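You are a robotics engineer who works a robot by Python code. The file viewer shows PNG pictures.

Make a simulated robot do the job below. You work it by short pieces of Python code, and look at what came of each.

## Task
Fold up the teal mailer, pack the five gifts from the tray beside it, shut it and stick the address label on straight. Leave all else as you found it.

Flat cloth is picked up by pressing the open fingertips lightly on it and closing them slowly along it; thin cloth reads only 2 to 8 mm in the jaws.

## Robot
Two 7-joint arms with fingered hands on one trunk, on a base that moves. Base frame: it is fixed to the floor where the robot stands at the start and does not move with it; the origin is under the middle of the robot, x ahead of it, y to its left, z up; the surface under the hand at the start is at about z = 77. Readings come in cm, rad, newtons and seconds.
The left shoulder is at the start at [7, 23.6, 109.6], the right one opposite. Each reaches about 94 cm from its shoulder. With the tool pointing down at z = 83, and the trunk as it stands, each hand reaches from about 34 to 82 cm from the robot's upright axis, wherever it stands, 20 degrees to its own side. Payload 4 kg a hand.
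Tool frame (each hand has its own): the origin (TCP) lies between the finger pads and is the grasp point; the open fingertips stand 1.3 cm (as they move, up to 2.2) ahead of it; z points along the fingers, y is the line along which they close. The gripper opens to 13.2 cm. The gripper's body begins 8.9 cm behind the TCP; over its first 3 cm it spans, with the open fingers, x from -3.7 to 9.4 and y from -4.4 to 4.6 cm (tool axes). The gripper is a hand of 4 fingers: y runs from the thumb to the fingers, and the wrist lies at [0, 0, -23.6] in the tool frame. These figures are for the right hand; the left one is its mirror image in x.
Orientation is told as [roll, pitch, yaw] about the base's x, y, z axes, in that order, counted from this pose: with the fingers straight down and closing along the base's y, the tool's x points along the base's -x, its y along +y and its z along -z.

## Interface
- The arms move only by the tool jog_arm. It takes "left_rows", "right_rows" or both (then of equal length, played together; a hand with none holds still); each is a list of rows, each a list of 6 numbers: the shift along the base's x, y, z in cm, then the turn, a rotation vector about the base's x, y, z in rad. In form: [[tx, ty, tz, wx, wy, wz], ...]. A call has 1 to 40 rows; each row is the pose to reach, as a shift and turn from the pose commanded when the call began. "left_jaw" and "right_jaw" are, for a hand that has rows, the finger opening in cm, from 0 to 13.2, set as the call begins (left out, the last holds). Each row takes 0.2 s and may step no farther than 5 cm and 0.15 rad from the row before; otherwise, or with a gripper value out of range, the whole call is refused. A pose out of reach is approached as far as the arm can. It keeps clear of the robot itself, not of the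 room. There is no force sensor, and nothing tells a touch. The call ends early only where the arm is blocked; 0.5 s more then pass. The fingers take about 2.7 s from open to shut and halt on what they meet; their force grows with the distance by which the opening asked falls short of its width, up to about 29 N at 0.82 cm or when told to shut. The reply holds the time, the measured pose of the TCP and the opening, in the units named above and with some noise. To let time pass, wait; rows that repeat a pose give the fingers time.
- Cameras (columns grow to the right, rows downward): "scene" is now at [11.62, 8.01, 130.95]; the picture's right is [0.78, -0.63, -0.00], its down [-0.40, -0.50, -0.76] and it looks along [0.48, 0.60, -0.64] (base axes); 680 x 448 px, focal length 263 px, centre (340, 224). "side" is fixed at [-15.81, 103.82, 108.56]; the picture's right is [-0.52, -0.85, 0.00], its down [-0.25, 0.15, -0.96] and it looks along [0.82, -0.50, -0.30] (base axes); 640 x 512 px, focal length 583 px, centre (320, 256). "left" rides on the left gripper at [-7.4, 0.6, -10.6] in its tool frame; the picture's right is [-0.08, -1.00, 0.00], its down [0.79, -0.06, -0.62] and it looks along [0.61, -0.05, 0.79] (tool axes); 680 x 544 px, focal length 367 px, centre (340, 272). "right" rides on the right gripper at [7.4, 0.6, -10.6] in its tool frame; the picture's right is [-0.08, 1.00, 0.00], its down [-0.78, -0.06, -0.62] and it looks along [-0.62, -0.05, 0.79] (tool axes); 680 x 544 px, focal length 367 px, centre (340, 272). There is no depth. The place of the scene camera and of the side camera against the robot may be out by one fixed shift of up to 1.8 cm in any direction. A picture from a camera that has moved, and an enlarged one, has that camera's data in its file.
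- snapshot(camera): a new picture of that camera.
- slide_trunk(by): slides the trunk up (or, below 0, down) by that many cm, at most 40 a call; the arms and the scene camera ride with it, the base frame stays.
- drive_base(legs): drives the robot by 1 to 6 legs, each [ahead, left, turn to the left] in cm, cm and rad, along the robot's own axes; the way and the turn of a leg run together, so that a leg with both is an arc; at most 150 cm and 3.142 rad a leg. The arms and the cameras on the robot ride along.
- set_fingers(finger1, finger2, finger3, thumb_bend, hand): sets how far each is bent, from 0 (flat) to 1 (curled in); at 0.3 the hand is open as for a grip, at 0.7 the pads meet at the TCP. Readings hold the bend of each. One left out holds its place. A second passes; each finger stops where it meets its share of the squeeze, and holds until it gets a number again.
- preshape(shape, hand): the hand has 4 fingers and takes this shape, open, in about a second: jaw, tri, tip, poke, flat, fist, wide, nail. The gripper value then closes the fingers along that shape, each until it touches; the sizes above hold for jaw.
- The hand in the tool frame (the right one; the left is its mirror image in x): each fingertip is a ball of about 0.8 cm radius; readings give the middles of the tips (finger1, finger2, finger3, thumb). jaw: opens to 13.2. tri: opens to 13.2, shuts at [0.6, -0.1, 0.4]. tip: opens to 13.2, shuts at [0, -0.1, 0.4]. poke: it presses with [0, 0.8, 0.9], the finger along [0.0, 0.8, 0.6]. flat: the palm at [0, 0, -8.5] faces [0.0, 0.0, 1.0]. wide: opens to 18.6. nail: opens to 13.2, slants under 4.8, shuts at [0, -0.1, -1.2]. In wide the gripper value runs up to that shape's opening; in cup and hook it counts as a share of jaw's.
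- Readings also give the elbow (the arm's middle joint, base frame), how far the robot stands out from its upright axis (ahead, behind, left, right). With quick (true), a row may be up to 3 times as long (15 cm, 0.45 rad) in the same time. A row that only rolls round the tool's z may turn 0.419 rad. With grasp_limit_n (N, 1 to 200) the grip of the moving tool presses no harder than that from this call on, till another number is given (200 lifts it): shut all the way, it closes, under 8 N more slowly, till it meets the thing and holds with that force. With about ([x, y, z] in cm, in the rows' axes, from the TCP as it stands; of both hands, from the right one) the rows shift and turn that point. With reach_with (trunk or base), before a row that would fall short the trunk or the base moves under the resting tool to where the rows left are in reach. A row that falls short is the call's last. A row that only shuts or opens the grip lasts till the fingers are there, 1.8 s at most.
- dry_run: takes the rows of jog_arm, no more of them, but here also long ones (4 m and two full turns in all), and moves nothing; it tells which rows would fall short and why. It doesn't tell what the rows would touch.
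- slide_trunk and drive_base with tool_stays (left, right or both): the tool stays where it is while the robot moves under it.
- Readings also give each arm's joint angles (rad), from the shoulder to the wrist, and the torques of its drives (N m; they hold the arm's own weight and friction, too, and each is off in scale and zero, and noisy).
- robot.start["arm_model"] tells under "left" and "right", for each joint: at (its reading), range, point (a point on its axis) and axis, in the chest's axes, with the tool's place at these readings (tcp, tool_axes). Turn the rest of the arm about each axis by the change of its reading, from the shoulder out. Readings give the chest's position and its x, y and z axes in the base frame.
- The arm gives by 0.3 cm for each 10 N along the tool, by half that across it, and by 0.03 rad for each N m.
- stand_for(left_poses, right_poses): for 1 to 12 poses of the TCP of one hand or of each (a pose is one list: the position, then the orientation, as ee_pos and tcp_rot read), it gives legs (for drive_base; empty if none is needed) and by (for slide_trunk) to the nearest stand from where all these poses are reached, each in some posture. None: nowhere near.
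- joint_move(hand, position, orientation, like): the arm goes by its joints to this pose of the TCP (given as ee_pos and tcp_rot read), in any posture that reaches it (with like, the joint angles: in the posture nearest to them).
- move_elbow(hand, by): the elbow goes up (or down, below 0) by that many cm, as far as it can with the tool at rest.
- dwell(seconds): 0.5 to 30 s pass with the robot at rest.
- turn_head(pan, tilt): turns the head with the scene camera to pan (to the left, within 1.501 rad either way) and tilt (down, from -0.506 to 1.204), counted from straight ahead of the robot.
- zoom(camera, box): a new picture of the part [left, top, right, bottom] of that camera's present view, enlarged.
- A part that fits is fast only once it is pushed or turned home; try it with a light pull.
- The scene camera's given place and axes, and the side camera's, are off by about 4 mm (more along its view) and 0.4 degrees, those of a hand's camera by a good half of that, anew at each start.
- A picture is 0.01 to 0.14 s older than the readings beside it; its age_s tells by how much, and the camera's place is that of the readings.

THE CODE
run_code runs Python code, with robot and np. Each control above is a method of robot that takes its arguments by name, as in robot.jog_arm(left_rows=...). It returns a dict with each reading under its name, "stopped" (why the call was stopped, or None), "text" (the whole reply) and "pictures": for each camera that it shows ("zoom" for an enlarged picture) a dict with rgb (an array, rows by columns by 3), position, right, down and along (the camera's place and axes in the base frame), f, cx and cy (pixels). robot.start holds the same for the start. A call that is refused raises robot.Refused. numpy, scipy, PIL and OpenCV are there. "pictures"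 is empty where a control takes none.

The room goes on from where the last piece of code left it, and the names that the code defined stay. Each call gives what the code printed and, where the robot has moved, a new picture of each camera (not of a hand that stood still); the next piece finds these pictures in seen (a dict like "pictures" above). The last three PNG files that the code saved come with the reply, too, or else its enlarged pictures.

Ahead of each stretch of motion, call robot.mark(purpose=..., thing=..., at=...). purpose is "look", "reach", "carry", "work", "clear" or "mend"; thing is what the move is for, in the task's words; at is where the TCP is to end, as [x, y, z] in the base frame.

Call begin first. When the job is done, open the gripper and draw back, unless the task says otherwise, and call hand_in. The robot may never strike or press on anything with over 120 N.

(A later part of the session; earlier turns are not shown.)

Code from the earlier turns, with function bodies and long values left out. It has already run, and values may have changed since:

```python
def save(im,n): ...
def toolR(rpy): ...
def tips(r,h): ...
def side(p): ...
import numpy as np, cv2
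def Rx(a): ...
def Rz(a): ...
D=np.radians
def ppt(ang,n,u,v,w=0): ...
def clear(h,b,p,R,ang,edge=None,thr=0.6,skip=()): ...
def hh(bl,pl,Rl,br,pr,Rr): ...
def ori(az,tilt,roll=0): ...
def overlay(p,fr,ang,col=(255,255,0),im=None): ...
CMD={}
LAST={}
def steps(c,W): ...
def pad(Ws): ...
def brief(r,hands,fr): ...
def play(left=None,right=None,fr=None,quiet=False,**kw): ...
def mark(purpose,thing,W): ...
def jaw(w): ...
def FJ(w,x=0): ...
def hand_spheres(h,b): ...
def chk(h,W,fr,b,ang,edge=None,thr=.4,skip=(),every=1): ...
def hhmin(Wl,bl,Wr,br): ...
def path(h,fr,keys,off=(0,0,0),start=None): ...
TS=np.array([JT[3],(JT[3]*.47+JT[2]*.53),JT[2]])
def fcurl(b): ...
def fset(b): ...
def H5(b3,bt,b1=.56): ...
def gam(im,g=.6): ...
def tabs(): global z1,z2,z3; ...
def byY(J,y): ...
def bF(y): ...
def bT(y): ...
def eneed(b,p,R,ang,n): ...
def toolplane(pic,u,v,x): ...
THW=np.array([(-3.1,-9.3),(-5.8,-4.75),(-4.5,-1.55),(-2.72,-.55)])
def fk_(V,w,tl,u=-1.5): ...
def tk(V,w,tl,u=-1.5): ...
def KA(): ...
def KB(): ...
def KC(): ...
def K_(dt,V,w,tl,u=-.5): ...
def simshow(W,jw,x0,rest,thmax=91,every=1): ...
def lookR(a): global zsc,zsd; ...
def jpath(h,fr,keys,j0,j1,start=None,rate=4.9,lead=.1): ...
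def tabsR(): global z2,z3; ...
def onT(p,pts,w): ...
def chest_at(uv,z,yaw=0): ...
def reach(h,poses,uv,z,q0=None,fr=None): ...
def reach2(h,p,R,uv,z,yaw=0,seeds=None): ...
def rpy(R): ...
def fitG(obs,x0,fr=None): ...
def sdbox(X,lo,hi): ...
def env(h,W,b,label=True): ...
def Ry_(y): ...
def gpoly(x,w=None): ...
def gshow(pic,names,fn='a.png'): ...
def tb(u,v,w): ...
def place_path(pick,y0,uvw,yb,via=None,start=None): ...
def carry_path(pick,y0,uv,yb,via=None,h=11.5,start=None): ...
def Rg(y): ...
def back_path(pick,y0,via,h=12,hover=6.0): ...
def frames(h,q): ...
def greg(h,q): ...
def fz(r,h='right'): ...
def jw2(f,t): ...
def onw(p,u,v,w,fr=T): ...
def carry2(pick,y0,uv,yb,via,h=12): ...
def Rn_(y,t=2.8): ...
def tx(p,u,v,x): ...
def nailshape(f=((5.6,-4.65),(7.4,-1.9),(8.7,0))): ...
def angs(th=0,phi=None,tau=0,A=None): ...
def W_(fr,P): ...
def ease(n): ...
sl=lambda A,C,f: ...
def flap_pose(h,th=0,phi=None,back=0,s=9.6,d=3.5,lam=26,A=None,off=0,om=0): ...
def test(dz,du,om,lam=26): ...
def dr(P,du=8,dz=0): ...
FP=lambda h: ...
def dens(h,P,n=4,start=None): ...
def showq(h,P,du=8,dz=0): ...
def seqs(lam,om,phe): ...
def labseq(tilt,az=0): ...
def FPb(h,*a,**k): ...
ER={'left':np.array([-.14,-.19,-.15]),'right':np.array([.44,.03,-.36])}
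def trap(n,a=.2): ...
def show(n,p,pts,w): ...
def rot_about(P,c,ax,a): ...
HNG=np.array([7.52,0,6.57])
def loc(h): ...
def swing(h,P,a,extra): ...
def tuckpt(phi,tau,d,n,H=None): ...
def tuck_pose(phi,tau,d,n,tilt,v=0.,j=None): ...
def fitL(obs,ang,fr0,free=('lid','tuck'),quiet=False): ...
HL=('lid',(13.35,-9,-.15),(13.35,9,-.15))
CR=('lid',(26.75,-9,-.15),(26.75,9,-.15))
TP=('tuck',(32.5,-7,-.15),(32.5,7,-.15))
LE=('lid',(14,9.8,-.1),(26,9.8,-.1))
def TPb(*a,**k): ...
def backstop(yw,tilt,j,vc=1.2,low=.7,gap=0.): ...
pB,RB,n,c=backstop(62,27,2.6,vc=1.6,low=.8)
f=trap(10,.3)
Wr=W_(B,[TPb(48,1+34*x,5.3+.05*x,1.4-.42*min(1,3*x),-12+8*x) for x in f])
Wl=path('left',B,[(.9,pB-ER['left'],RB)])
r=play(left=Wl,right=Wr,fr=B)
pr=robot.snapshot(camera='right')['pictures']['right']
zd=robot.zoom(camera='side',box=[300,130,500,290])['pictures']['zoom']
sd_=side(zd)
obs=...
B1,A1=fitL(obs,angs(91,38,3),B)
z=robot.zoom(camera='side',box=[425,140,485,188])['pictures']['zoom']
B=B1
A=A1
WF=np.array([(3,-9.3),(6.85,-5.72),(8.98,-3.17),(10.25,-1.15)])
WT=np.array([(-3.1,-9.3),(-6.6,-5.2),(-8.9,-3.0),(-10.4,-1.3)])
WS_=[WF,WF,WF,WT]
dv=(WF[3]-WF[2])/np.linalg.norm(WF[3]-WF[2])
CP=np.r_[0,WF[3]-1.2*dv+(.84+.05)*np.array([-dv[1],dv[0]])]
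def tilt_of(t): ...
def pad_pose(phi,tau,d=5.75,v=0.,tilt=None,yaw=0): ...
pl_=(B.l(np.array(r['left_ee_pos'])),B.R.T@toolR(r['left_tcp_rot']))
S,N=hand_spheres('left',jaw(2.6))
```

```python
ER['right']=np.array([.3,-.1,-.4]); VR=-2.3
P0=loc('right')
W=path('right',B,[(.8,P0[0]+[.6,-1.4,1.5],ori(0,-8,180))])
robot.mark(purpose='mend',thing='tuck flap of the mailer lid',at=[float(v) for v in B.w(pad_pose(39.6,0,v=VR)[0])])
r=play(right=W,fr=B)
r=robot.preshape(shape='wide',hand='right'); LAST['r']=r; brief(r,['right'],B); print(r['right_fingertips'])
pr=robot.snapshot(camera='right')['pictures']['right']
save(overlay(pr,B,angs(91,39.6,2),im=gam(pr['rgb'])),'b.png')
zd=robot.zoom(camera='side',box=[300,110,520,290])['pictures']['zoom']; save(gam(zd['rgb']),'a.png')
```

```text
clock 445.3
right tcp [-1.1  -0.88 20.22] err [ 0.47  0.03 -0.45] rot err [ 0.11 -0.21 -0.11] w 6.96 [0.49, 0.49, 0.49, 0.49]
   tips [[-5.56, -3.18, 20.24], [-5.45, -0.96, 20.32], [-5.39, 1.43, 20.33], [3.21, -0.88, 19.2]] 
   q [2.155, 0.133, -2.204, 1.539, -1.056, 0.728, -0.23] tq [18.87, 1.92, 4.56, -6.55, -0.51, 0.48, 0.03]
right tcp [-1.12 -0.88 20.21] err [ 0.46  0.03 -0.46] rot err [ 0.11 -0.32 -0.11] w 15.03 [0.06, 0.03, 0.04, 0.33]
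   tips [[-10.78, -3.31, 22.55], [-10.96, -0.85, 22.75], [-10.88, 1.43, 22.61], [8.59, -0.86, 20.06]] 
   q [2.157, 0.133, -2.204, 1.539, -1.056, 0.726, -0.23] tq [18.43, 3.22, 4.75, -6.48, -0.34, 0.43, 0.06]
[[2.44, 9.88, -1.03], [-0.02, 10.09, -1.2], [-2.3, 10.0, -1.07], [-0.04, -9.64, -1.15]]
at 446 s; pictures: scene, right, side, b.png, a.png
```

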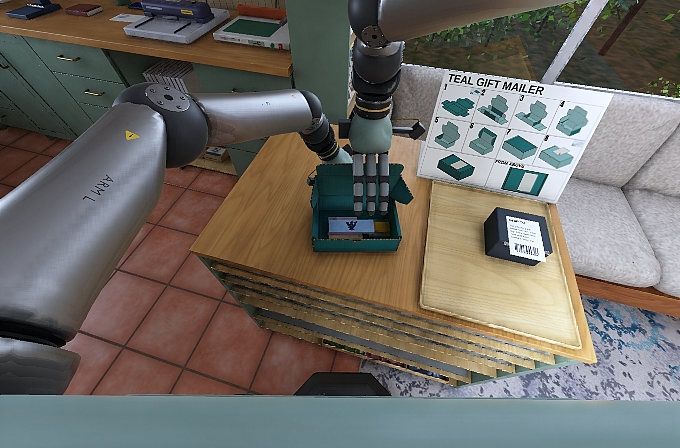

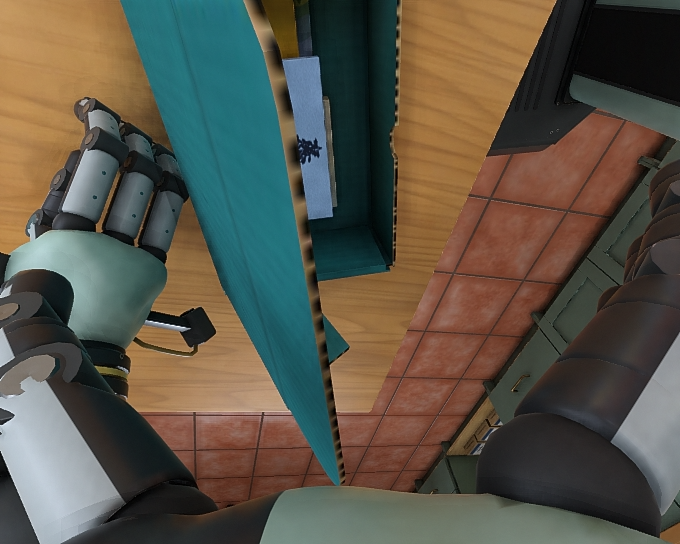

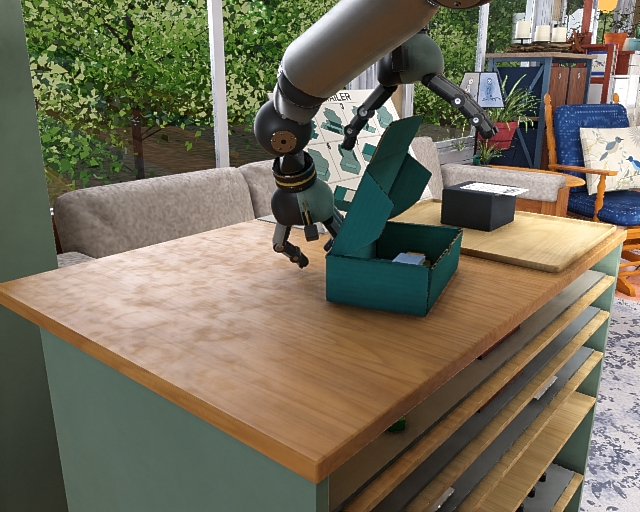

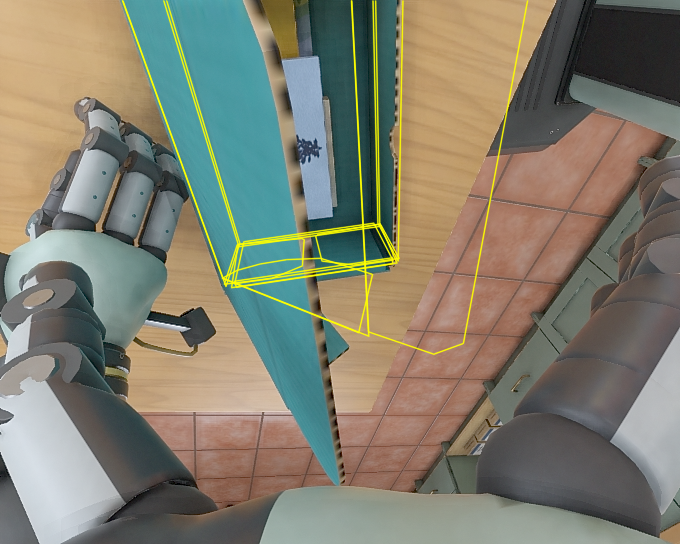

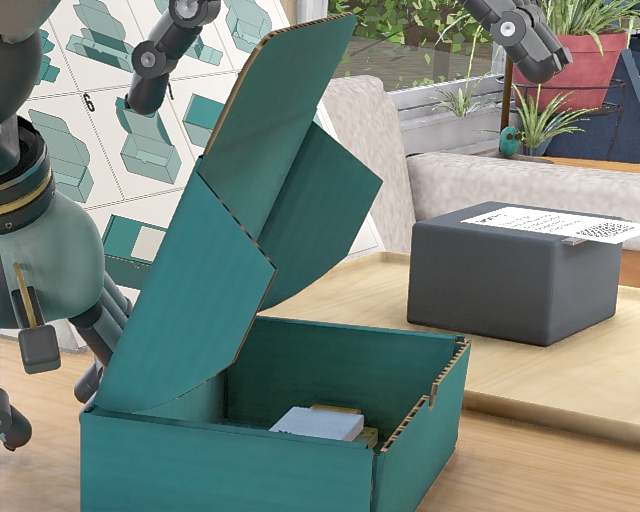

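```python
zA=robot.zoom(camera='side',box=[320,205,400,269])['pictures']['zoom']; save(gam(zA['rgb']),'a.png')
zB=robot.zoom(camera='scene',box=[295,150,425,260])['pictures']['zoom']; save(gam(zB['rgb']),'b.png')
sd_=side(zd)
obs=[(pr,122,0)+HL,(pr,223,285)+HL,(pr,152,0)+CR if 0 else (pr,289,407,'lid',(26.75,9.7,-.1)),(pr,281,120)+TP,(pr,318,370)+TP,(pr,349,348,'dL',(24.15,15.3,0)),
 (sd_,198,170,'lid',(26.75,9.7,-.1)),(sd_,276,268,'dL',(24.15,15.3,0)),(sd_,237,360,'dL',(19.3,15.3,0)),(sd_,382,182,'dR',(24.15,-15.3,0)),(sd_,280,31)+TP,(sd_,345,14)+TP,(sd_,110,372)+LE]
B1,A1=fitL(obs,angs(62,70,2),B,free=('lid','tuck','dL','dR'))
save(np.hstack([overlay(sd_,B1,A1,im=gam(zd['rgb']))[:,:,:],overlay(pr,B1,A1,im=gam(pr['rgb']))[:512]]),'c.png')
```

```text
shift [-0.2   0.12  0.  ] -0.52 phi 67.6 {'lid': 27.9, 'tuck': 1.8, 'dL': 76.9, 'dR': 58.6} res [0.01 0.   0.04 0.06 0.07 0.15 0.27 0.06 0.16 0.04 0.02 0.01 0.12]
at 446 s; pictures: a.png, b.png, c.png
```

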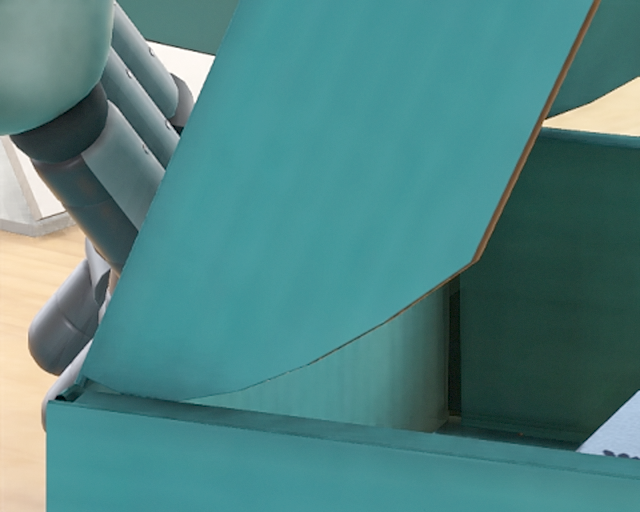

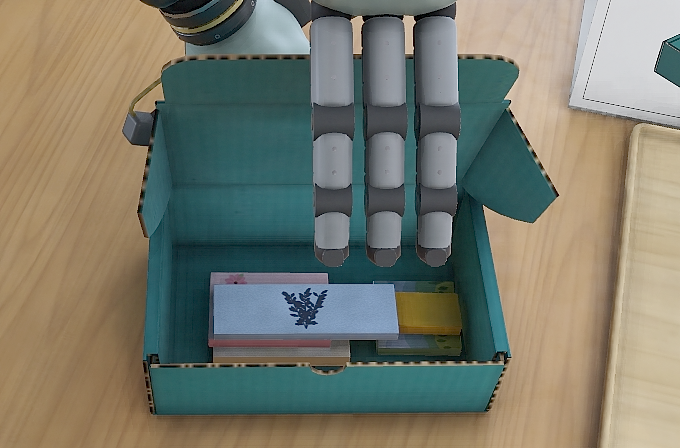

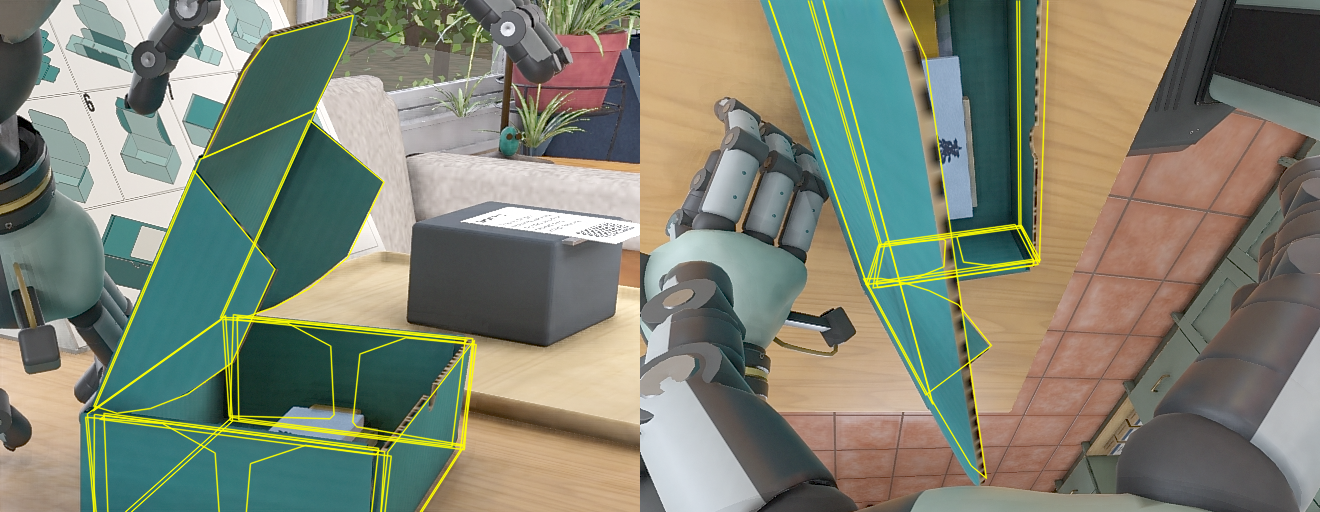

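```python
B=B1; A=A1; PH=180-A['back']-A['lid']
def jawW(j):
    if j<=13.2: return jaw(j)
    f=min(1,(j-13.2)/5.4); a=jaw(13.2); return [a[i]*(1-f)+WS_[i]*f for i in range(4)]
def chk2(h,W,j0,j1,a,thr=.8,skip=(),rate=4.9):
    for i,(p,R) in enumerate(W):
        for lag in (0,.5):
            j=j0+np.sign(j1-j0)*min(abs(j1-j0),max(0,rate*((i+1)*.2+.25-lag)))
            c=clear(h,jawW(j),B.l(p),B.R.T@R,a[i] if isinstance(a,list) else a,None,thr,skip)
            if c: print(h,i,round(j,1),c); break
LAM,DD,SS=9,3.5,9.9
def FR_p(th,ph,back=0,om=0): return flap_pose('right',th,ph,back=back,s=SS,d=DD,lam=LAM,om=om)
P0=loc('right'); Ph=FR_p(58.6,PH,back=4.2); print(P0[0],Ph[0],Ph[1][:,2])
W=path('right',B,[(1.0,(-1.5,-6.5,24.5),sl(P0[1],Ph[1],.15)),(1.3,(-2,-13,24),sl(P0[1],Ph[1],.7)),(1.1,Ph[0]-ER['right'],Ph[1])])
print(len(W)); chk2('right',W,18,2.8,A,thr=1.0); print(hhmin([CMD['left']],jaw(2.6),W,WS_))
SW=[FR_p(58.6,PH)]+[FR_p(58.6+35.4*x,PH,om=4*x) for x in (.5,1)]+[FR_p(94,x,om=4) for x in np.linspace(PH,42,5)[1:]]
for P,a in zip(SW,[angs(58.6,PH)]+[angs(76,PH),angs(94,PH)]+[angs(94,x) for x in np.linspace(PH,42,5)[1:]]): print(clear('right',jaw(.3),*P,a,thr=.8,skip=('dR',)))
print(dr({'right':W+W_(B,SW)},0,0))
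```

```text
[-1.36 -1.04 20.67] [ -1.12 -11.87  18.21] [ 0.5   0.08 -0.86]
17
((5.3, 'thT', 'palm'), 0)
{'lid': ('f3T', 0.52)}
{'lid': ('f3T', 0.4)}
{'lid': ('f3d', 0.04), 'tuck': ('f3m', 0.43)}
{'lid': ('f3d', 0.04), 'tuck': ('f3m', 0.43)}
{'lid': ('f3d', 0.04), 'tuck': ('f3m', 0.43)}
{'lid': ('f3d', 0.04), 'tuck': ('f3m', 0.43)}
{'lid': ('f3d', 0.04), 'tuck': ('f3m', 0.43)}
['every row is in reach']
at 446 s; pictures: scene, side
```

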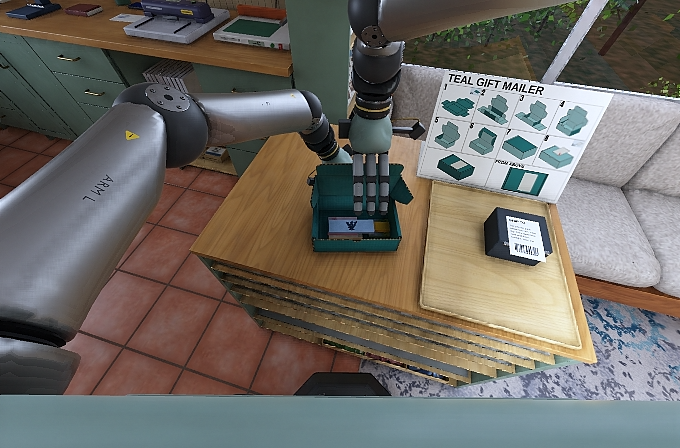

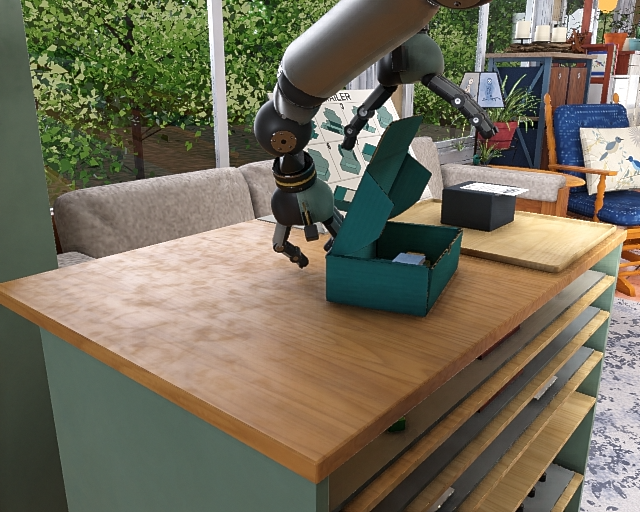

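```python
LAM,DD,SS=12,3.58,9.8
Ph=FR_p(58.6,PH,back=4.2); ER['right']=np.array([.38,0,-.3])
W=path('right',B,[(1.0,(-1.5,-6.5,24.5),sl(P0[1],Ph[1],.15)),(1.3,(-2,-13,24),sl(P0[1],Ph[1],.7)),(1.2,Ph[0]-ER['right'],Ph[1])]); chk2('right',W,18,2.8,A,thr=1.0)
pl_=(B.l(np.array(r['left_ee_pos'])),B.R.T@toolR(r['left_tcp_rot'])); c=clear('left',jaw(2.6),*pl_,A,thr=1); print(c)
L0=loc('left'); Wl=path('left',B,[(1.0,L0[0]+[-(c['back'][1]-.1),0,.1],L0[1])])
mark('mend','right dust flap',W)
r=play(right=W,left=Wl,fr=B,right_jaw=2.8)
pr=robot.snapshot(camera='right')['pictures']['right']
save(overlay(pr,B,A,im=gam(pr['rgb'])),'b.png')
```

```text
{'back': ('f1m', 0.36), 'lid': ('f1m', 0.36), 'table': ('f1T', 0.58)}
clock 450.5
left tcp [13.88 -0.34  2.56] err [-0.05 -0.24 -0.14] rot err [-0.13 -0.18  0.03] w 2.68 [0.62, 0.62, 0.62, 0.62]
   tips [[10.93, 0.44, 1.63], [12.08, -1.48, 2.59], [13.07, -3.2, 3.51], [15.88, 0.47, 1.8]] 
   q [1.583, 0.063, -2.169, 0.869, -0.651, 0.618, 0.052] tq [23.19, -0.26, 7.77, -0.99, 0.84, 0.46, -0.06]
right tcp [ -1.36 -11.89  18.12] err [ 0.31  0.13 -0.16] rot err [-0.12  0.24  0.01] w 2.9 [0.62, 0.62, 0.62, 0.61]
   tips [[-3.74, -11.16, 16.12], [-2.14, -9.87, 17.32], [-0.63, -8.8, 18.47], [-0.04, -13.93, 18.38]] 
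   q [2.152, 0.724, -2.189, 2.292, -0.939, -0.363, 0.866] tq [14.53, -2.4, 5.98, -4.0, 0.04, -0.14, 0.01]
at 450 s; pictures: scene, right, side, b.png
```

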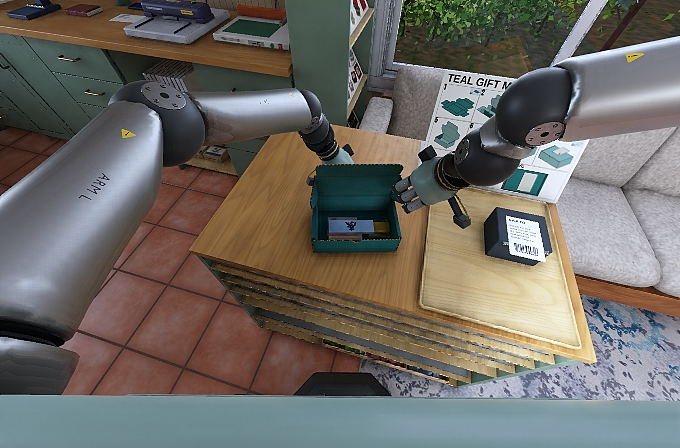

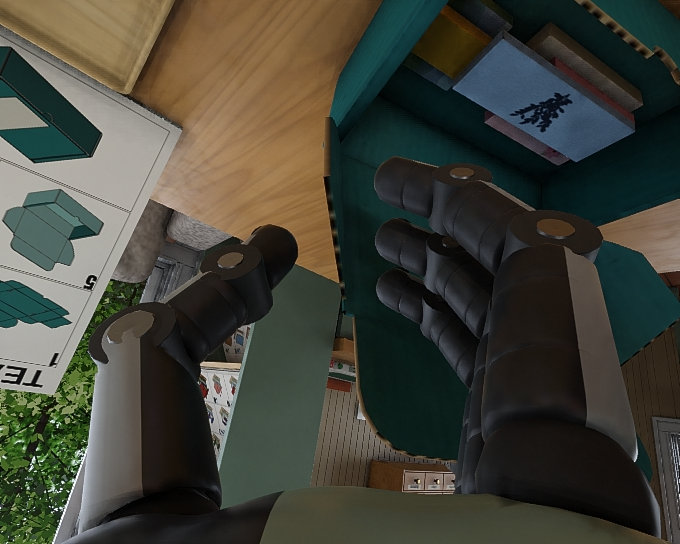

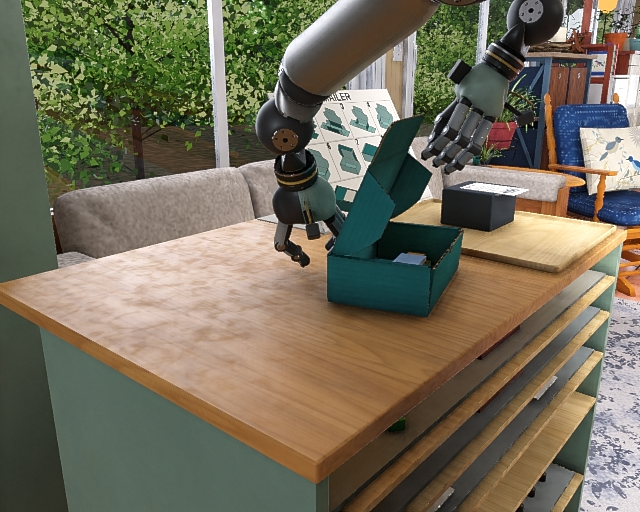

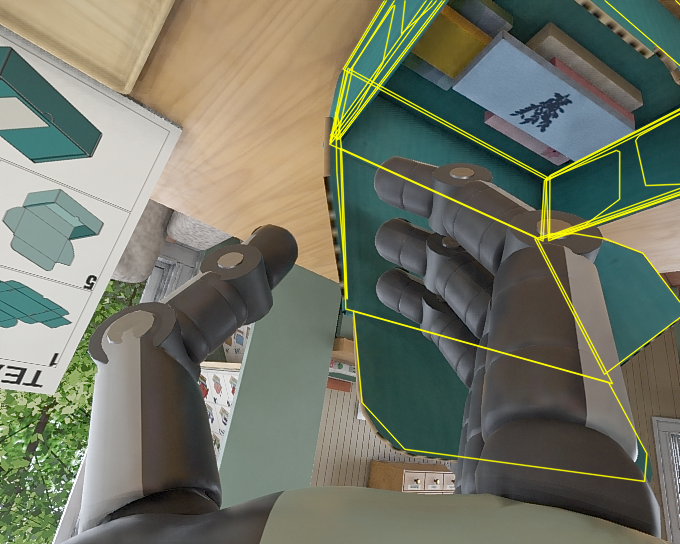

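```python
ER['right']=np.array([.32,.1,-.18]); TH0=56.8
def FRb(*a,**k):
    p,R=FR_p(*a,**k); return p-ER['right'],R
W=path('right',B,[(1.1,*FRb(TH0,PH))])
r=play(right=W,fr=B)
ER['right']=ER['right']+(B.l(np.array(r['right_ee_pos']))-FR_p(TH0,PH)[0]); print(ER)
W=W_(B,[FRb(TH0,PH)]*4+[FRb(TH0+(93-TH0)*x,PH,om=4*x) for x in trap(8,.3)])
robot.mark(purpose='work',thing='right dust flap',at=[float(v) for v in W[-1][0]])
r=play(right=W,fr=B,right_jaw=0,grasp_limit_n=22); print(r['right_fingertips'])
pr=robot.snapshot(camera='right')['pictures']['right']
A=dict(A,dR=93); save(overlay(pr,B,A,im=gam(pr['rgb'])),'b.png')
zB=robot.zoom(camera='scene',box=[295,150,425,260])['pictures']['zoom']; save(gam(zB['rgb']),'c.png')
zr=robot.zoom(camera='right',box=[220,0,440,220])['pictures']['zoom']; save(gam(zr['rgb']),'a.png')
```

```text
clock 452.6
right tcp [  0.98 -11.78  14.26] err [ 0.29 -0.02 -0.41] rot err [-0.05 -0.01 -0.26] w 2.88 [0.62, 0.61, 0.62, 0.61]
   tips [[-1.4, -11.13, 12.24], [0.16, -9.78, 13.44], [1.64, -8.67, 14.58], [2.36, -13.78, 14.55]] 
   q [2.042, 0.698, -2.213, 2.19, -0.853, -0.422, 0.744] tq [14.5, -2.45, 6.51, -3.73, 0.2, -0.17, 0.04]
{'left': array([-0.08, -0.29, -0.07]), 'right': array([ 0.29, -0.02, -0.41])}
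clock 455.2
right tcp [ 0.58 -9.5  14.45] err [ 0.39 -0.01 -0.23] rot err [-0.08  0.16 -0.07] w 0.29 [0.72, 0.71, 0.7, 0.69]
   tips [[-1.09, -8.81, 12.86], [0.76, -8.88, 14.2], [2.73, -8.9, 15.41], [0.7, -10.31, 14.2]] 
   q [1.984, 0.593, -2.126, 2.197, -1.0, -0.501, 1.522] tq [14.98, -0.92, 6.2, -3.47, -0.12, -0.28, 0.09]
[[2.3, 0.55, 0.41], [0.02, 0.6, 0.35], [-2.29, 0.7, 0.46], [0.0, -0.82, 0.23]]
at 455 s; pictures: scene, right, side, b.png, c.png, a.png
```

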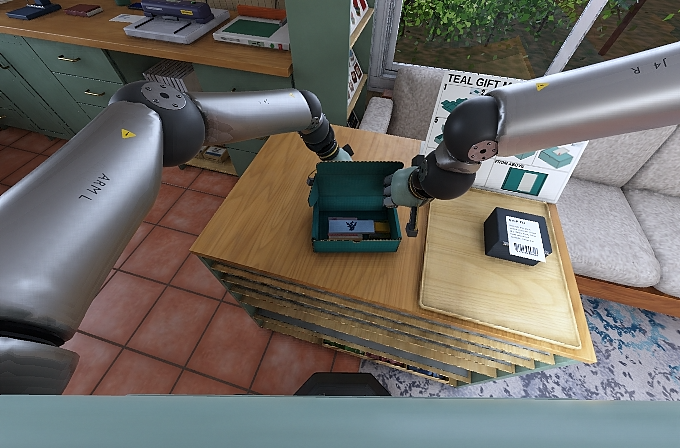

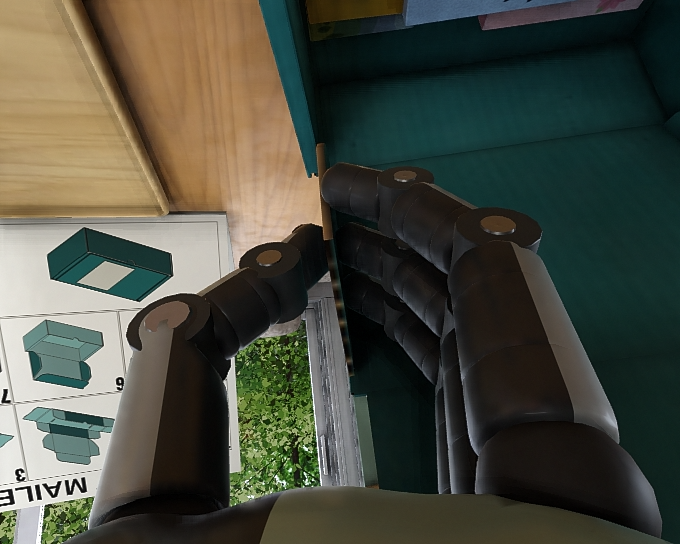

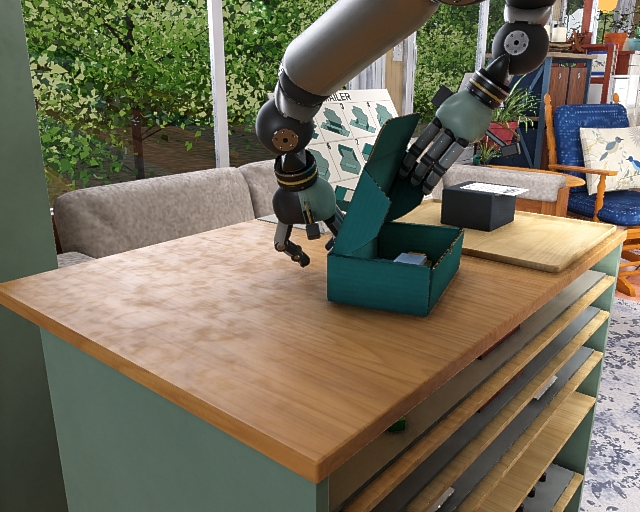

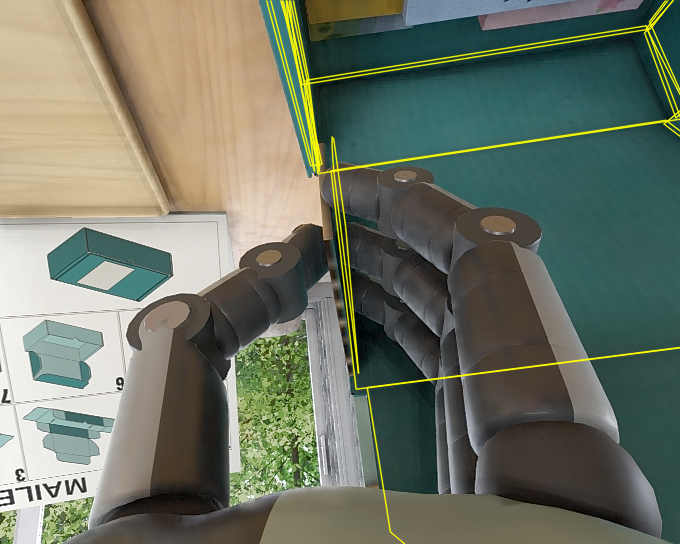

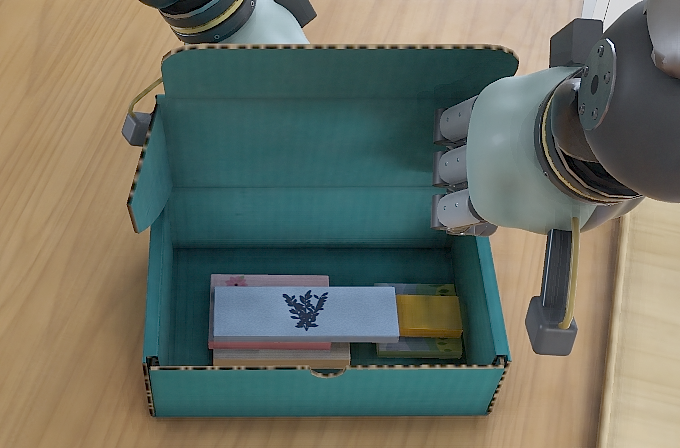

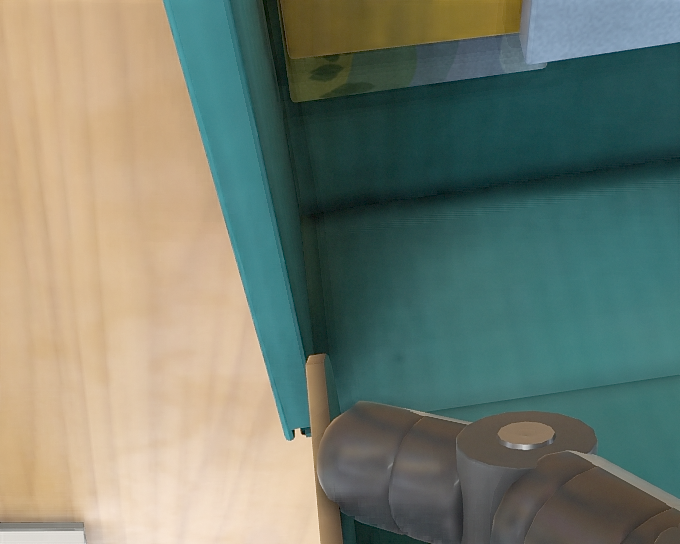

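```python
zA=robot.zoom(camera='side',box=[322,225,382,273])['pictures']['zoom']; save(gam(zA['rgb']),'a.png')
zC=robot.zoom(camera='scene',box=[304,170,344,215])['pictures']['zoom']; save(gam(zC['rgb']),'b.png')
zd=robot.zoom(camera='side',box=[300,110,520,290])['pictures']['zoom']; save(gam(zd['rgb']),'c.png')
```

```text
at 455 s; pictures: a.png, b.png, c.png
```

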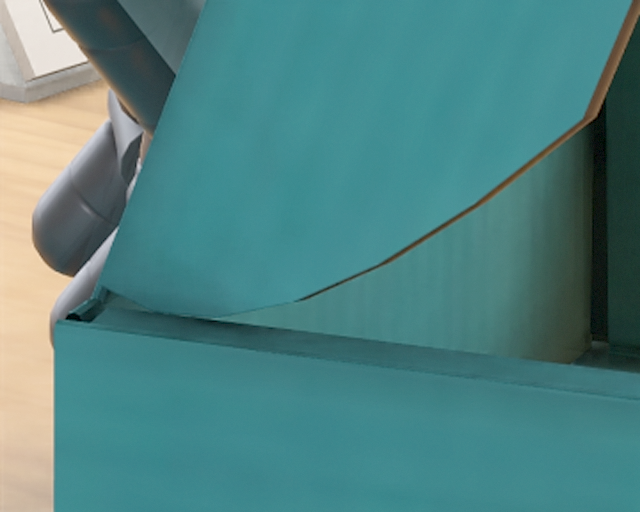

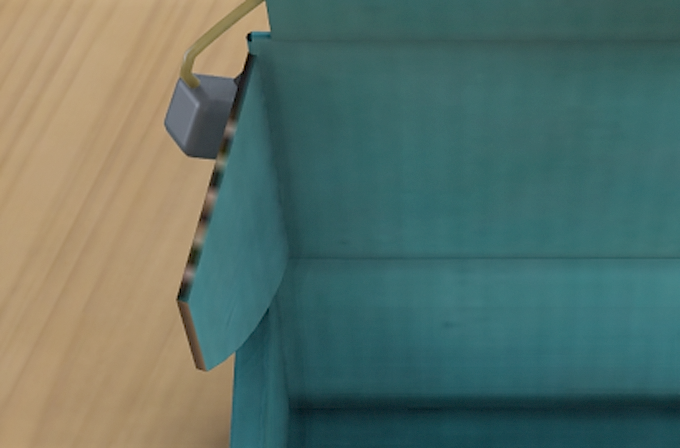

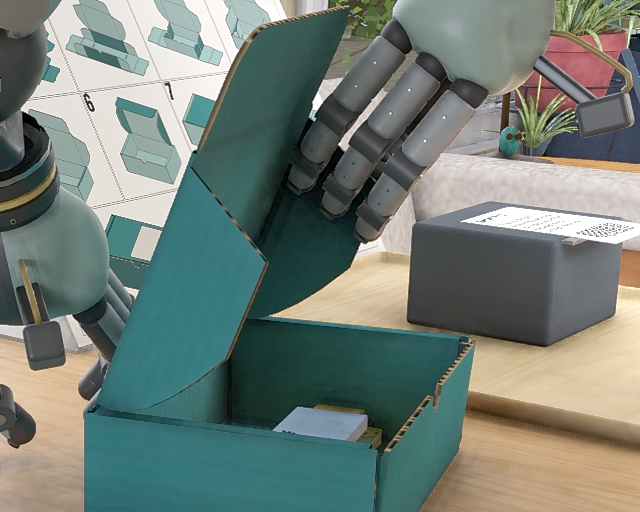

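```python
R0_=loc('right')
W=W_(B,[rot_about(R0_,HNG,(0,-1,0),10*x) for x in trap(6,.3)])
robot.mark(purpose='work',thing='mailer lid',at=[float(v) for v in B.w(rot_about(R0_,HNG,(0,-1,0),27)[0])])
r=play(right=W,fr=B); print(r['right_fingertips'])
zB=robot.zoom(camera='scene',box=[295,150,425,260])['pictures']['zoom']; save(gam(zB['rgb']),'a.png')
zd=robot.zoom(camera='side',box=[300,130,520,330])['pictures']['zoom']; save(gam(zd['rgb']),'c.png')
```

```text
clock 456.8
right tcp [-0.68 -9.26 13.61] err [0.43 0.23 0.33] rot err [ 0.34 -0.38 -0.3 ] w 0.29 [0.72, 0.71, 0.71, 0.69]
   tips [[-2.14, -8.73, 11.81], [-0.44, -8.64, 13.4], [1.27, -8.67, 14.95], [-0.52, -10.07, 13.38]] 
   q [1.944, 0.552, -2.199, 2.304, -0.991, -0.822, 1.635] tq [7.55, -2.52, 1.45, 0.92, 0.0, 2.15, 0.09]
[[2.33, 0.38, 0.27], [0.02, 0.6, 0.35], [-2.29, 0.7, 0.46], [0.0, -0.82, 0.23]]
at 457 s; pictures: scene, right, side, a.png, c.png
```

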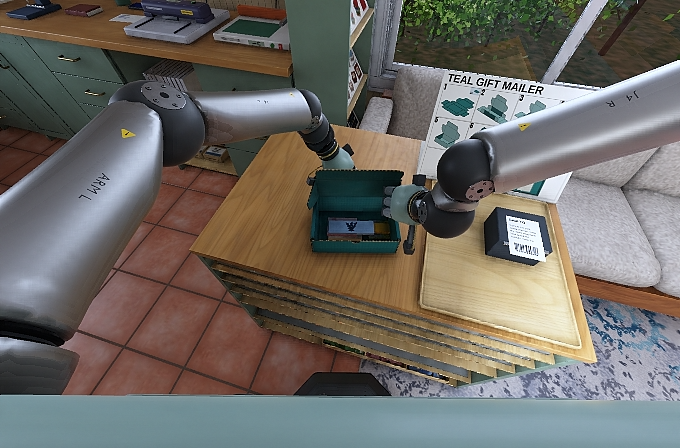

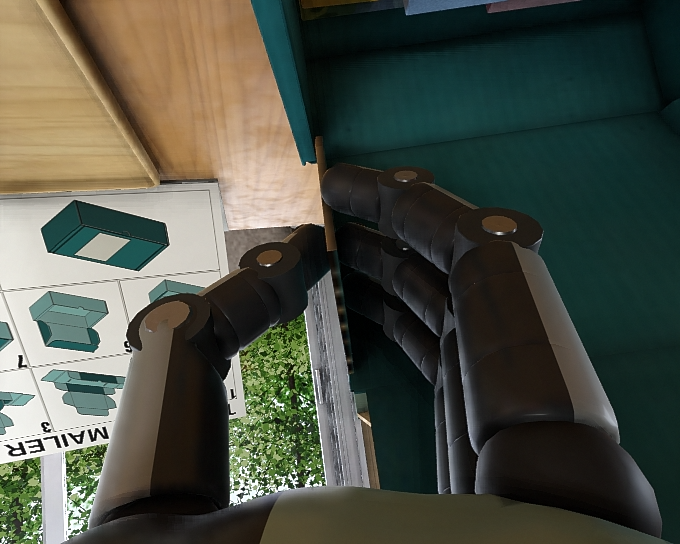

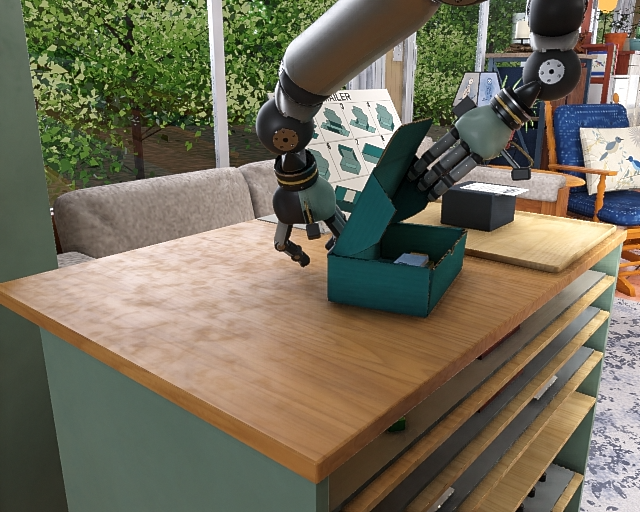

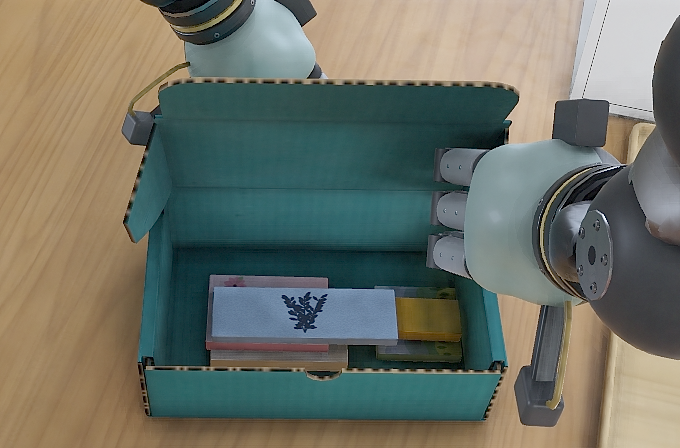

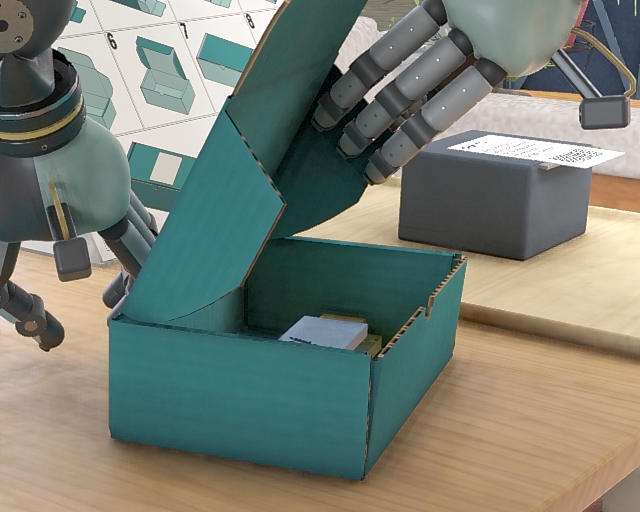

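```python
A=angs(66,69); A['dR']=90
F3L=np.array([2.3,FJ(2.6)[1],.5])
def flapL(th,ph,gap=0.,s=9.0,d=4.2):
    return ppt(angs(th,ph),'dL',13.35+s,9.7+d,-(.15+.85+gap))
L0=loc('left'); RL=Rx(D(-6))@L0[1]
print((L0[1]@F3L).round(2))
def LPp(*a,R=None,**k):
    R=RL if R is None else R
    return flapL(*a,**k)-R@F3L,R
for th,ph in ((66,69),(80,69),(94,69),(94,60),(94,50)):
    P=LPp(th,ph); print(th,ph,P[0].round(1),clear('left',jaw(2.6),*P,angs(th,ph),thr=.8))
ER['left']=np.array([-.05,-.22,-.15]); Ph=LPp(66,69,gap=1.3)
Wl=path('left',B,[(1.0,(15,6,6),sl(L0[1],RL,.2)),(1.1,(10.5,16.5,12),sl(L0[1],RL,.8)),(1.1,Ph[0]-ER['left'],RL)])
chk('left',Wl,B,jaw(2.6),A,thr=1.0)
Wr=W_(B,[rot_about(R0_,HNG,(0,-1,0),10-8.5*x) for x in trap(6,.3)])
Ws,n=pad({'left':Wl+W_(B,[LPp(94,69),LPp(94,50)]),'right':Wr}); print(dr(Ws,0,0))
```

```text
[-0.74 -2.89  0.91]
66 69 [ 1.8 15.1 12.5] {'dL': ('f3T', 0.05)}
80 69 [ 1.3 14.2 12.3] {'dL': ('f3T', 0.05)}
94 69 [ 1.1 13.2 12.2] {'dL': ('f3T', 0.05)}
94 60 [ 0.1 13.2 11. ] {'dL': ('f3T', 0.05)}
94 50 [-0.8 13.2  9.5] {'dL': ('f3T', 0.05)}
left 0 {'back': ('f1m', 0.5), 'lid': ('f1m', 0.5)}
left 1 {'back': ('f1m', 0.97), 'lid': ('f1m', 0.95)}
['every row is in reach']
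at 457 s; pictures: scene, side
```

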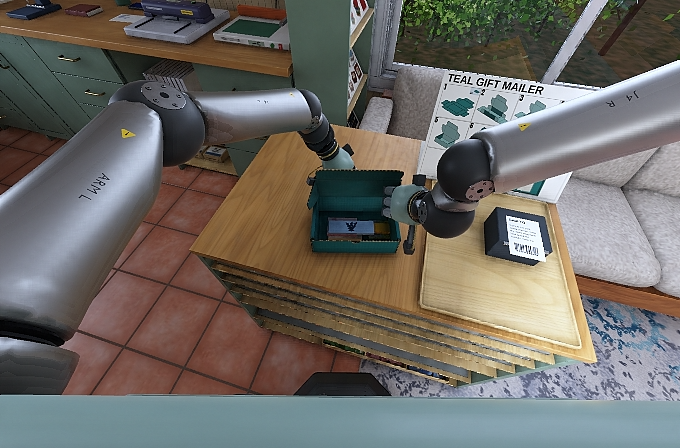

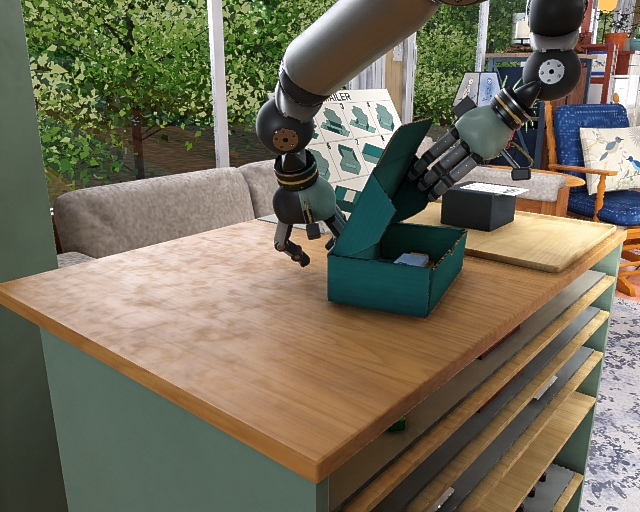

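```python
mark('mend','left dust flap',Wl)
r=play(left=Wl,right=Wr,fr=B); print(r['right_fingertips'])
pr=robot.snapshot(camera='right')['pictures']['right']; pl=robot.snapshot(camera='left')['pictures']['left']
save(np.hstack([overlay(pl,B,A,im=gam(pl['rgb'])),overlay(pr,B,A,im=gam(pr['rgb']))]),'b.png')
zB=robot.zoom(camera='scene',box=[275,150,425,260])['pictures']['zoom']; save(gam(zB['rgb']),'a.png')
```

```text
clock 460.5
left tcp [ 2.19 16.24 12.65] err [-0.18 -0.27 -0.22] rot err [ 0.16 -0.05  0.13] w 2.68 [0.62, 0.62, 0.62, 0.62]
   tips [[-0.77, 16.93, 11.65], [0.39, 15.11, 12.8], [1.39, 13.49, 13.88], [4.19, 16.97, 11.81]] 
   q [1.906, 0.766, -2.161, 1.737, -0.681, 0.463, 0.038] tq [18.0, -1.92, 10.65, 0.17, 1.02, 0.29, -0.04]
right tcp [ 0.18 -9.59 14.19] err [ 0.2  -0.09 -0.29] rot err [0.29 0.21 0.09] w 0.24 [0.71, 0.71, 0.71, 0.69]
   tips [[-1.43, -8.96, 12.56], [0.37, -8.97, 13.95], [2.24, -9.08, 15.23], [0.31, -10.39, 13.94]] 
   q [1.981, 0.593, -2.14, 2.22, -0.988, -0.548, 1.534] tq [15.45, -1.19, 5.43, -3.5, -0.38, -0.32, 0.17]
[[2.29, 0.48, 0.42], [0.02, 0.6, 0.35], [-2.25, 0.61, 0.4], [0.0, -0.82, 0.23]]
at 460 s; pictures: scene, right, left, side, b.png, a.png
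```

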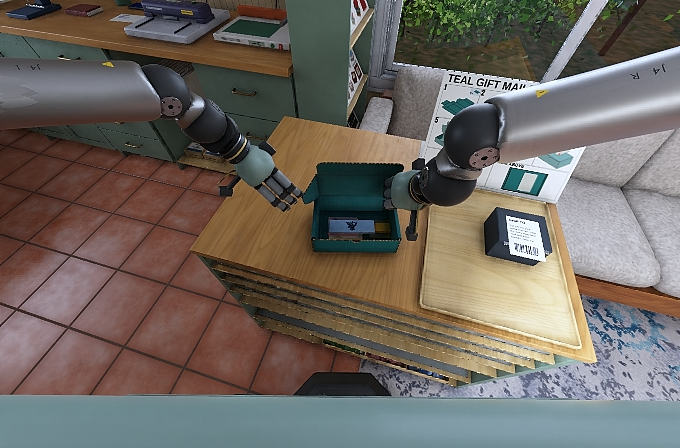

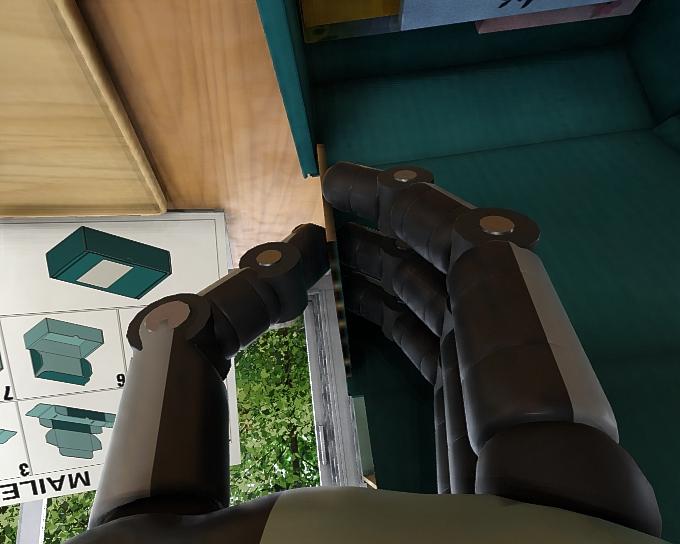

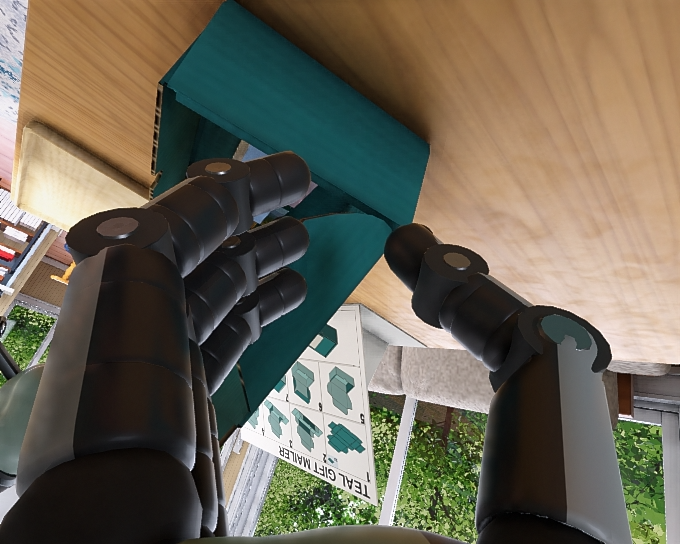

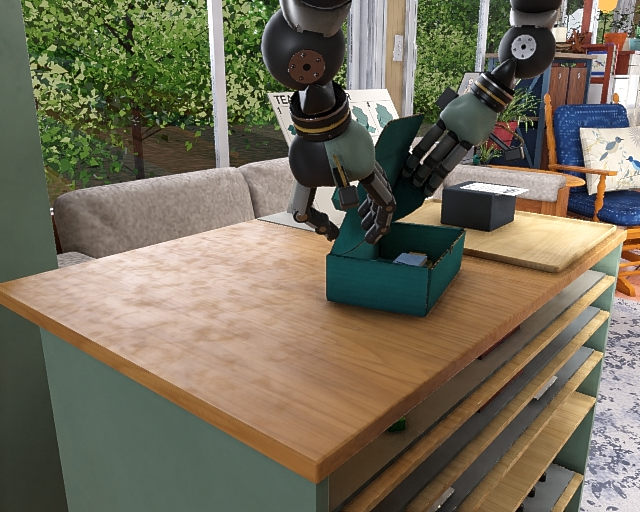

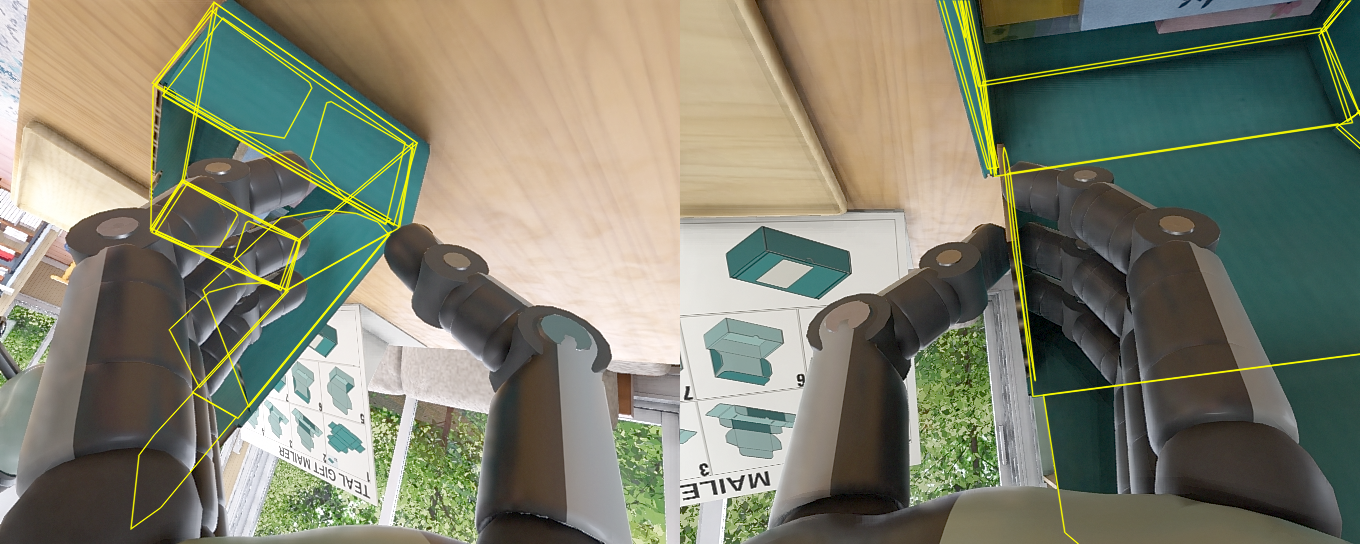

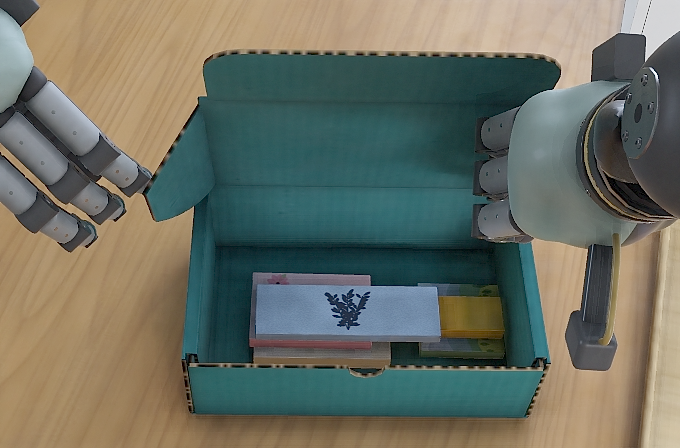

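```python
ER['left']=np.array([-.18-.25,-.25,-.2])
f=trap(8,.3); Wl=W_(B,[(LPp(56+40*x,68.5,gap=.4*(1-min(1,4*x)))[0]-ER['left'],RL) for x in f])
print(steps(CMD['left'],Wl))
robot.mark(purpose='work',thing='left dust flap',at=[float(v) for v in Wl[-1][0]])
r=play(left=Wl,fr=B)
zB=robot.zoom(camera='scene',box=[275,150,425,260])['pictures']['zoom']; save(gam(zB['rgb']),'a.png')
pr=robot.snapshot(camera='right')['pictures']['right']; pl=robot.snapshot(camera='left')['pictures']['left']; A=angs(92,68.5)
save(np.hstack([overlay(pl,B,A,im=gam(pl['rgb'])),overlay(pr,B,A,im=gam(pr['rgb']))]),'b.png')
```

```text
(np.float64(0.68), 0.0)
clock 462.7
left tcp [ 1.41 13.   12.07] err [ 0.   -0.29 -0.29] rot err [ 0.16 -0.05  0.13] w 2.69 [0.62, 0.62, 0.62, 0.62]
   tips [[-1.55, 13.68, 11.07], [-0.39, 11.86, 12.22], [0.61, 10.24, 13.3], [3.41, 13.73, 11.23]] 
   q [1.878, 0.717, -2.136, 1.765, -0.658, 0.407, 0.103] tq [18.44, -2.61, 11.17, 0.6, 1.6, 0.68, -0.02]
at 463 s; pictures: scene, left, side, a.png, b.png
```

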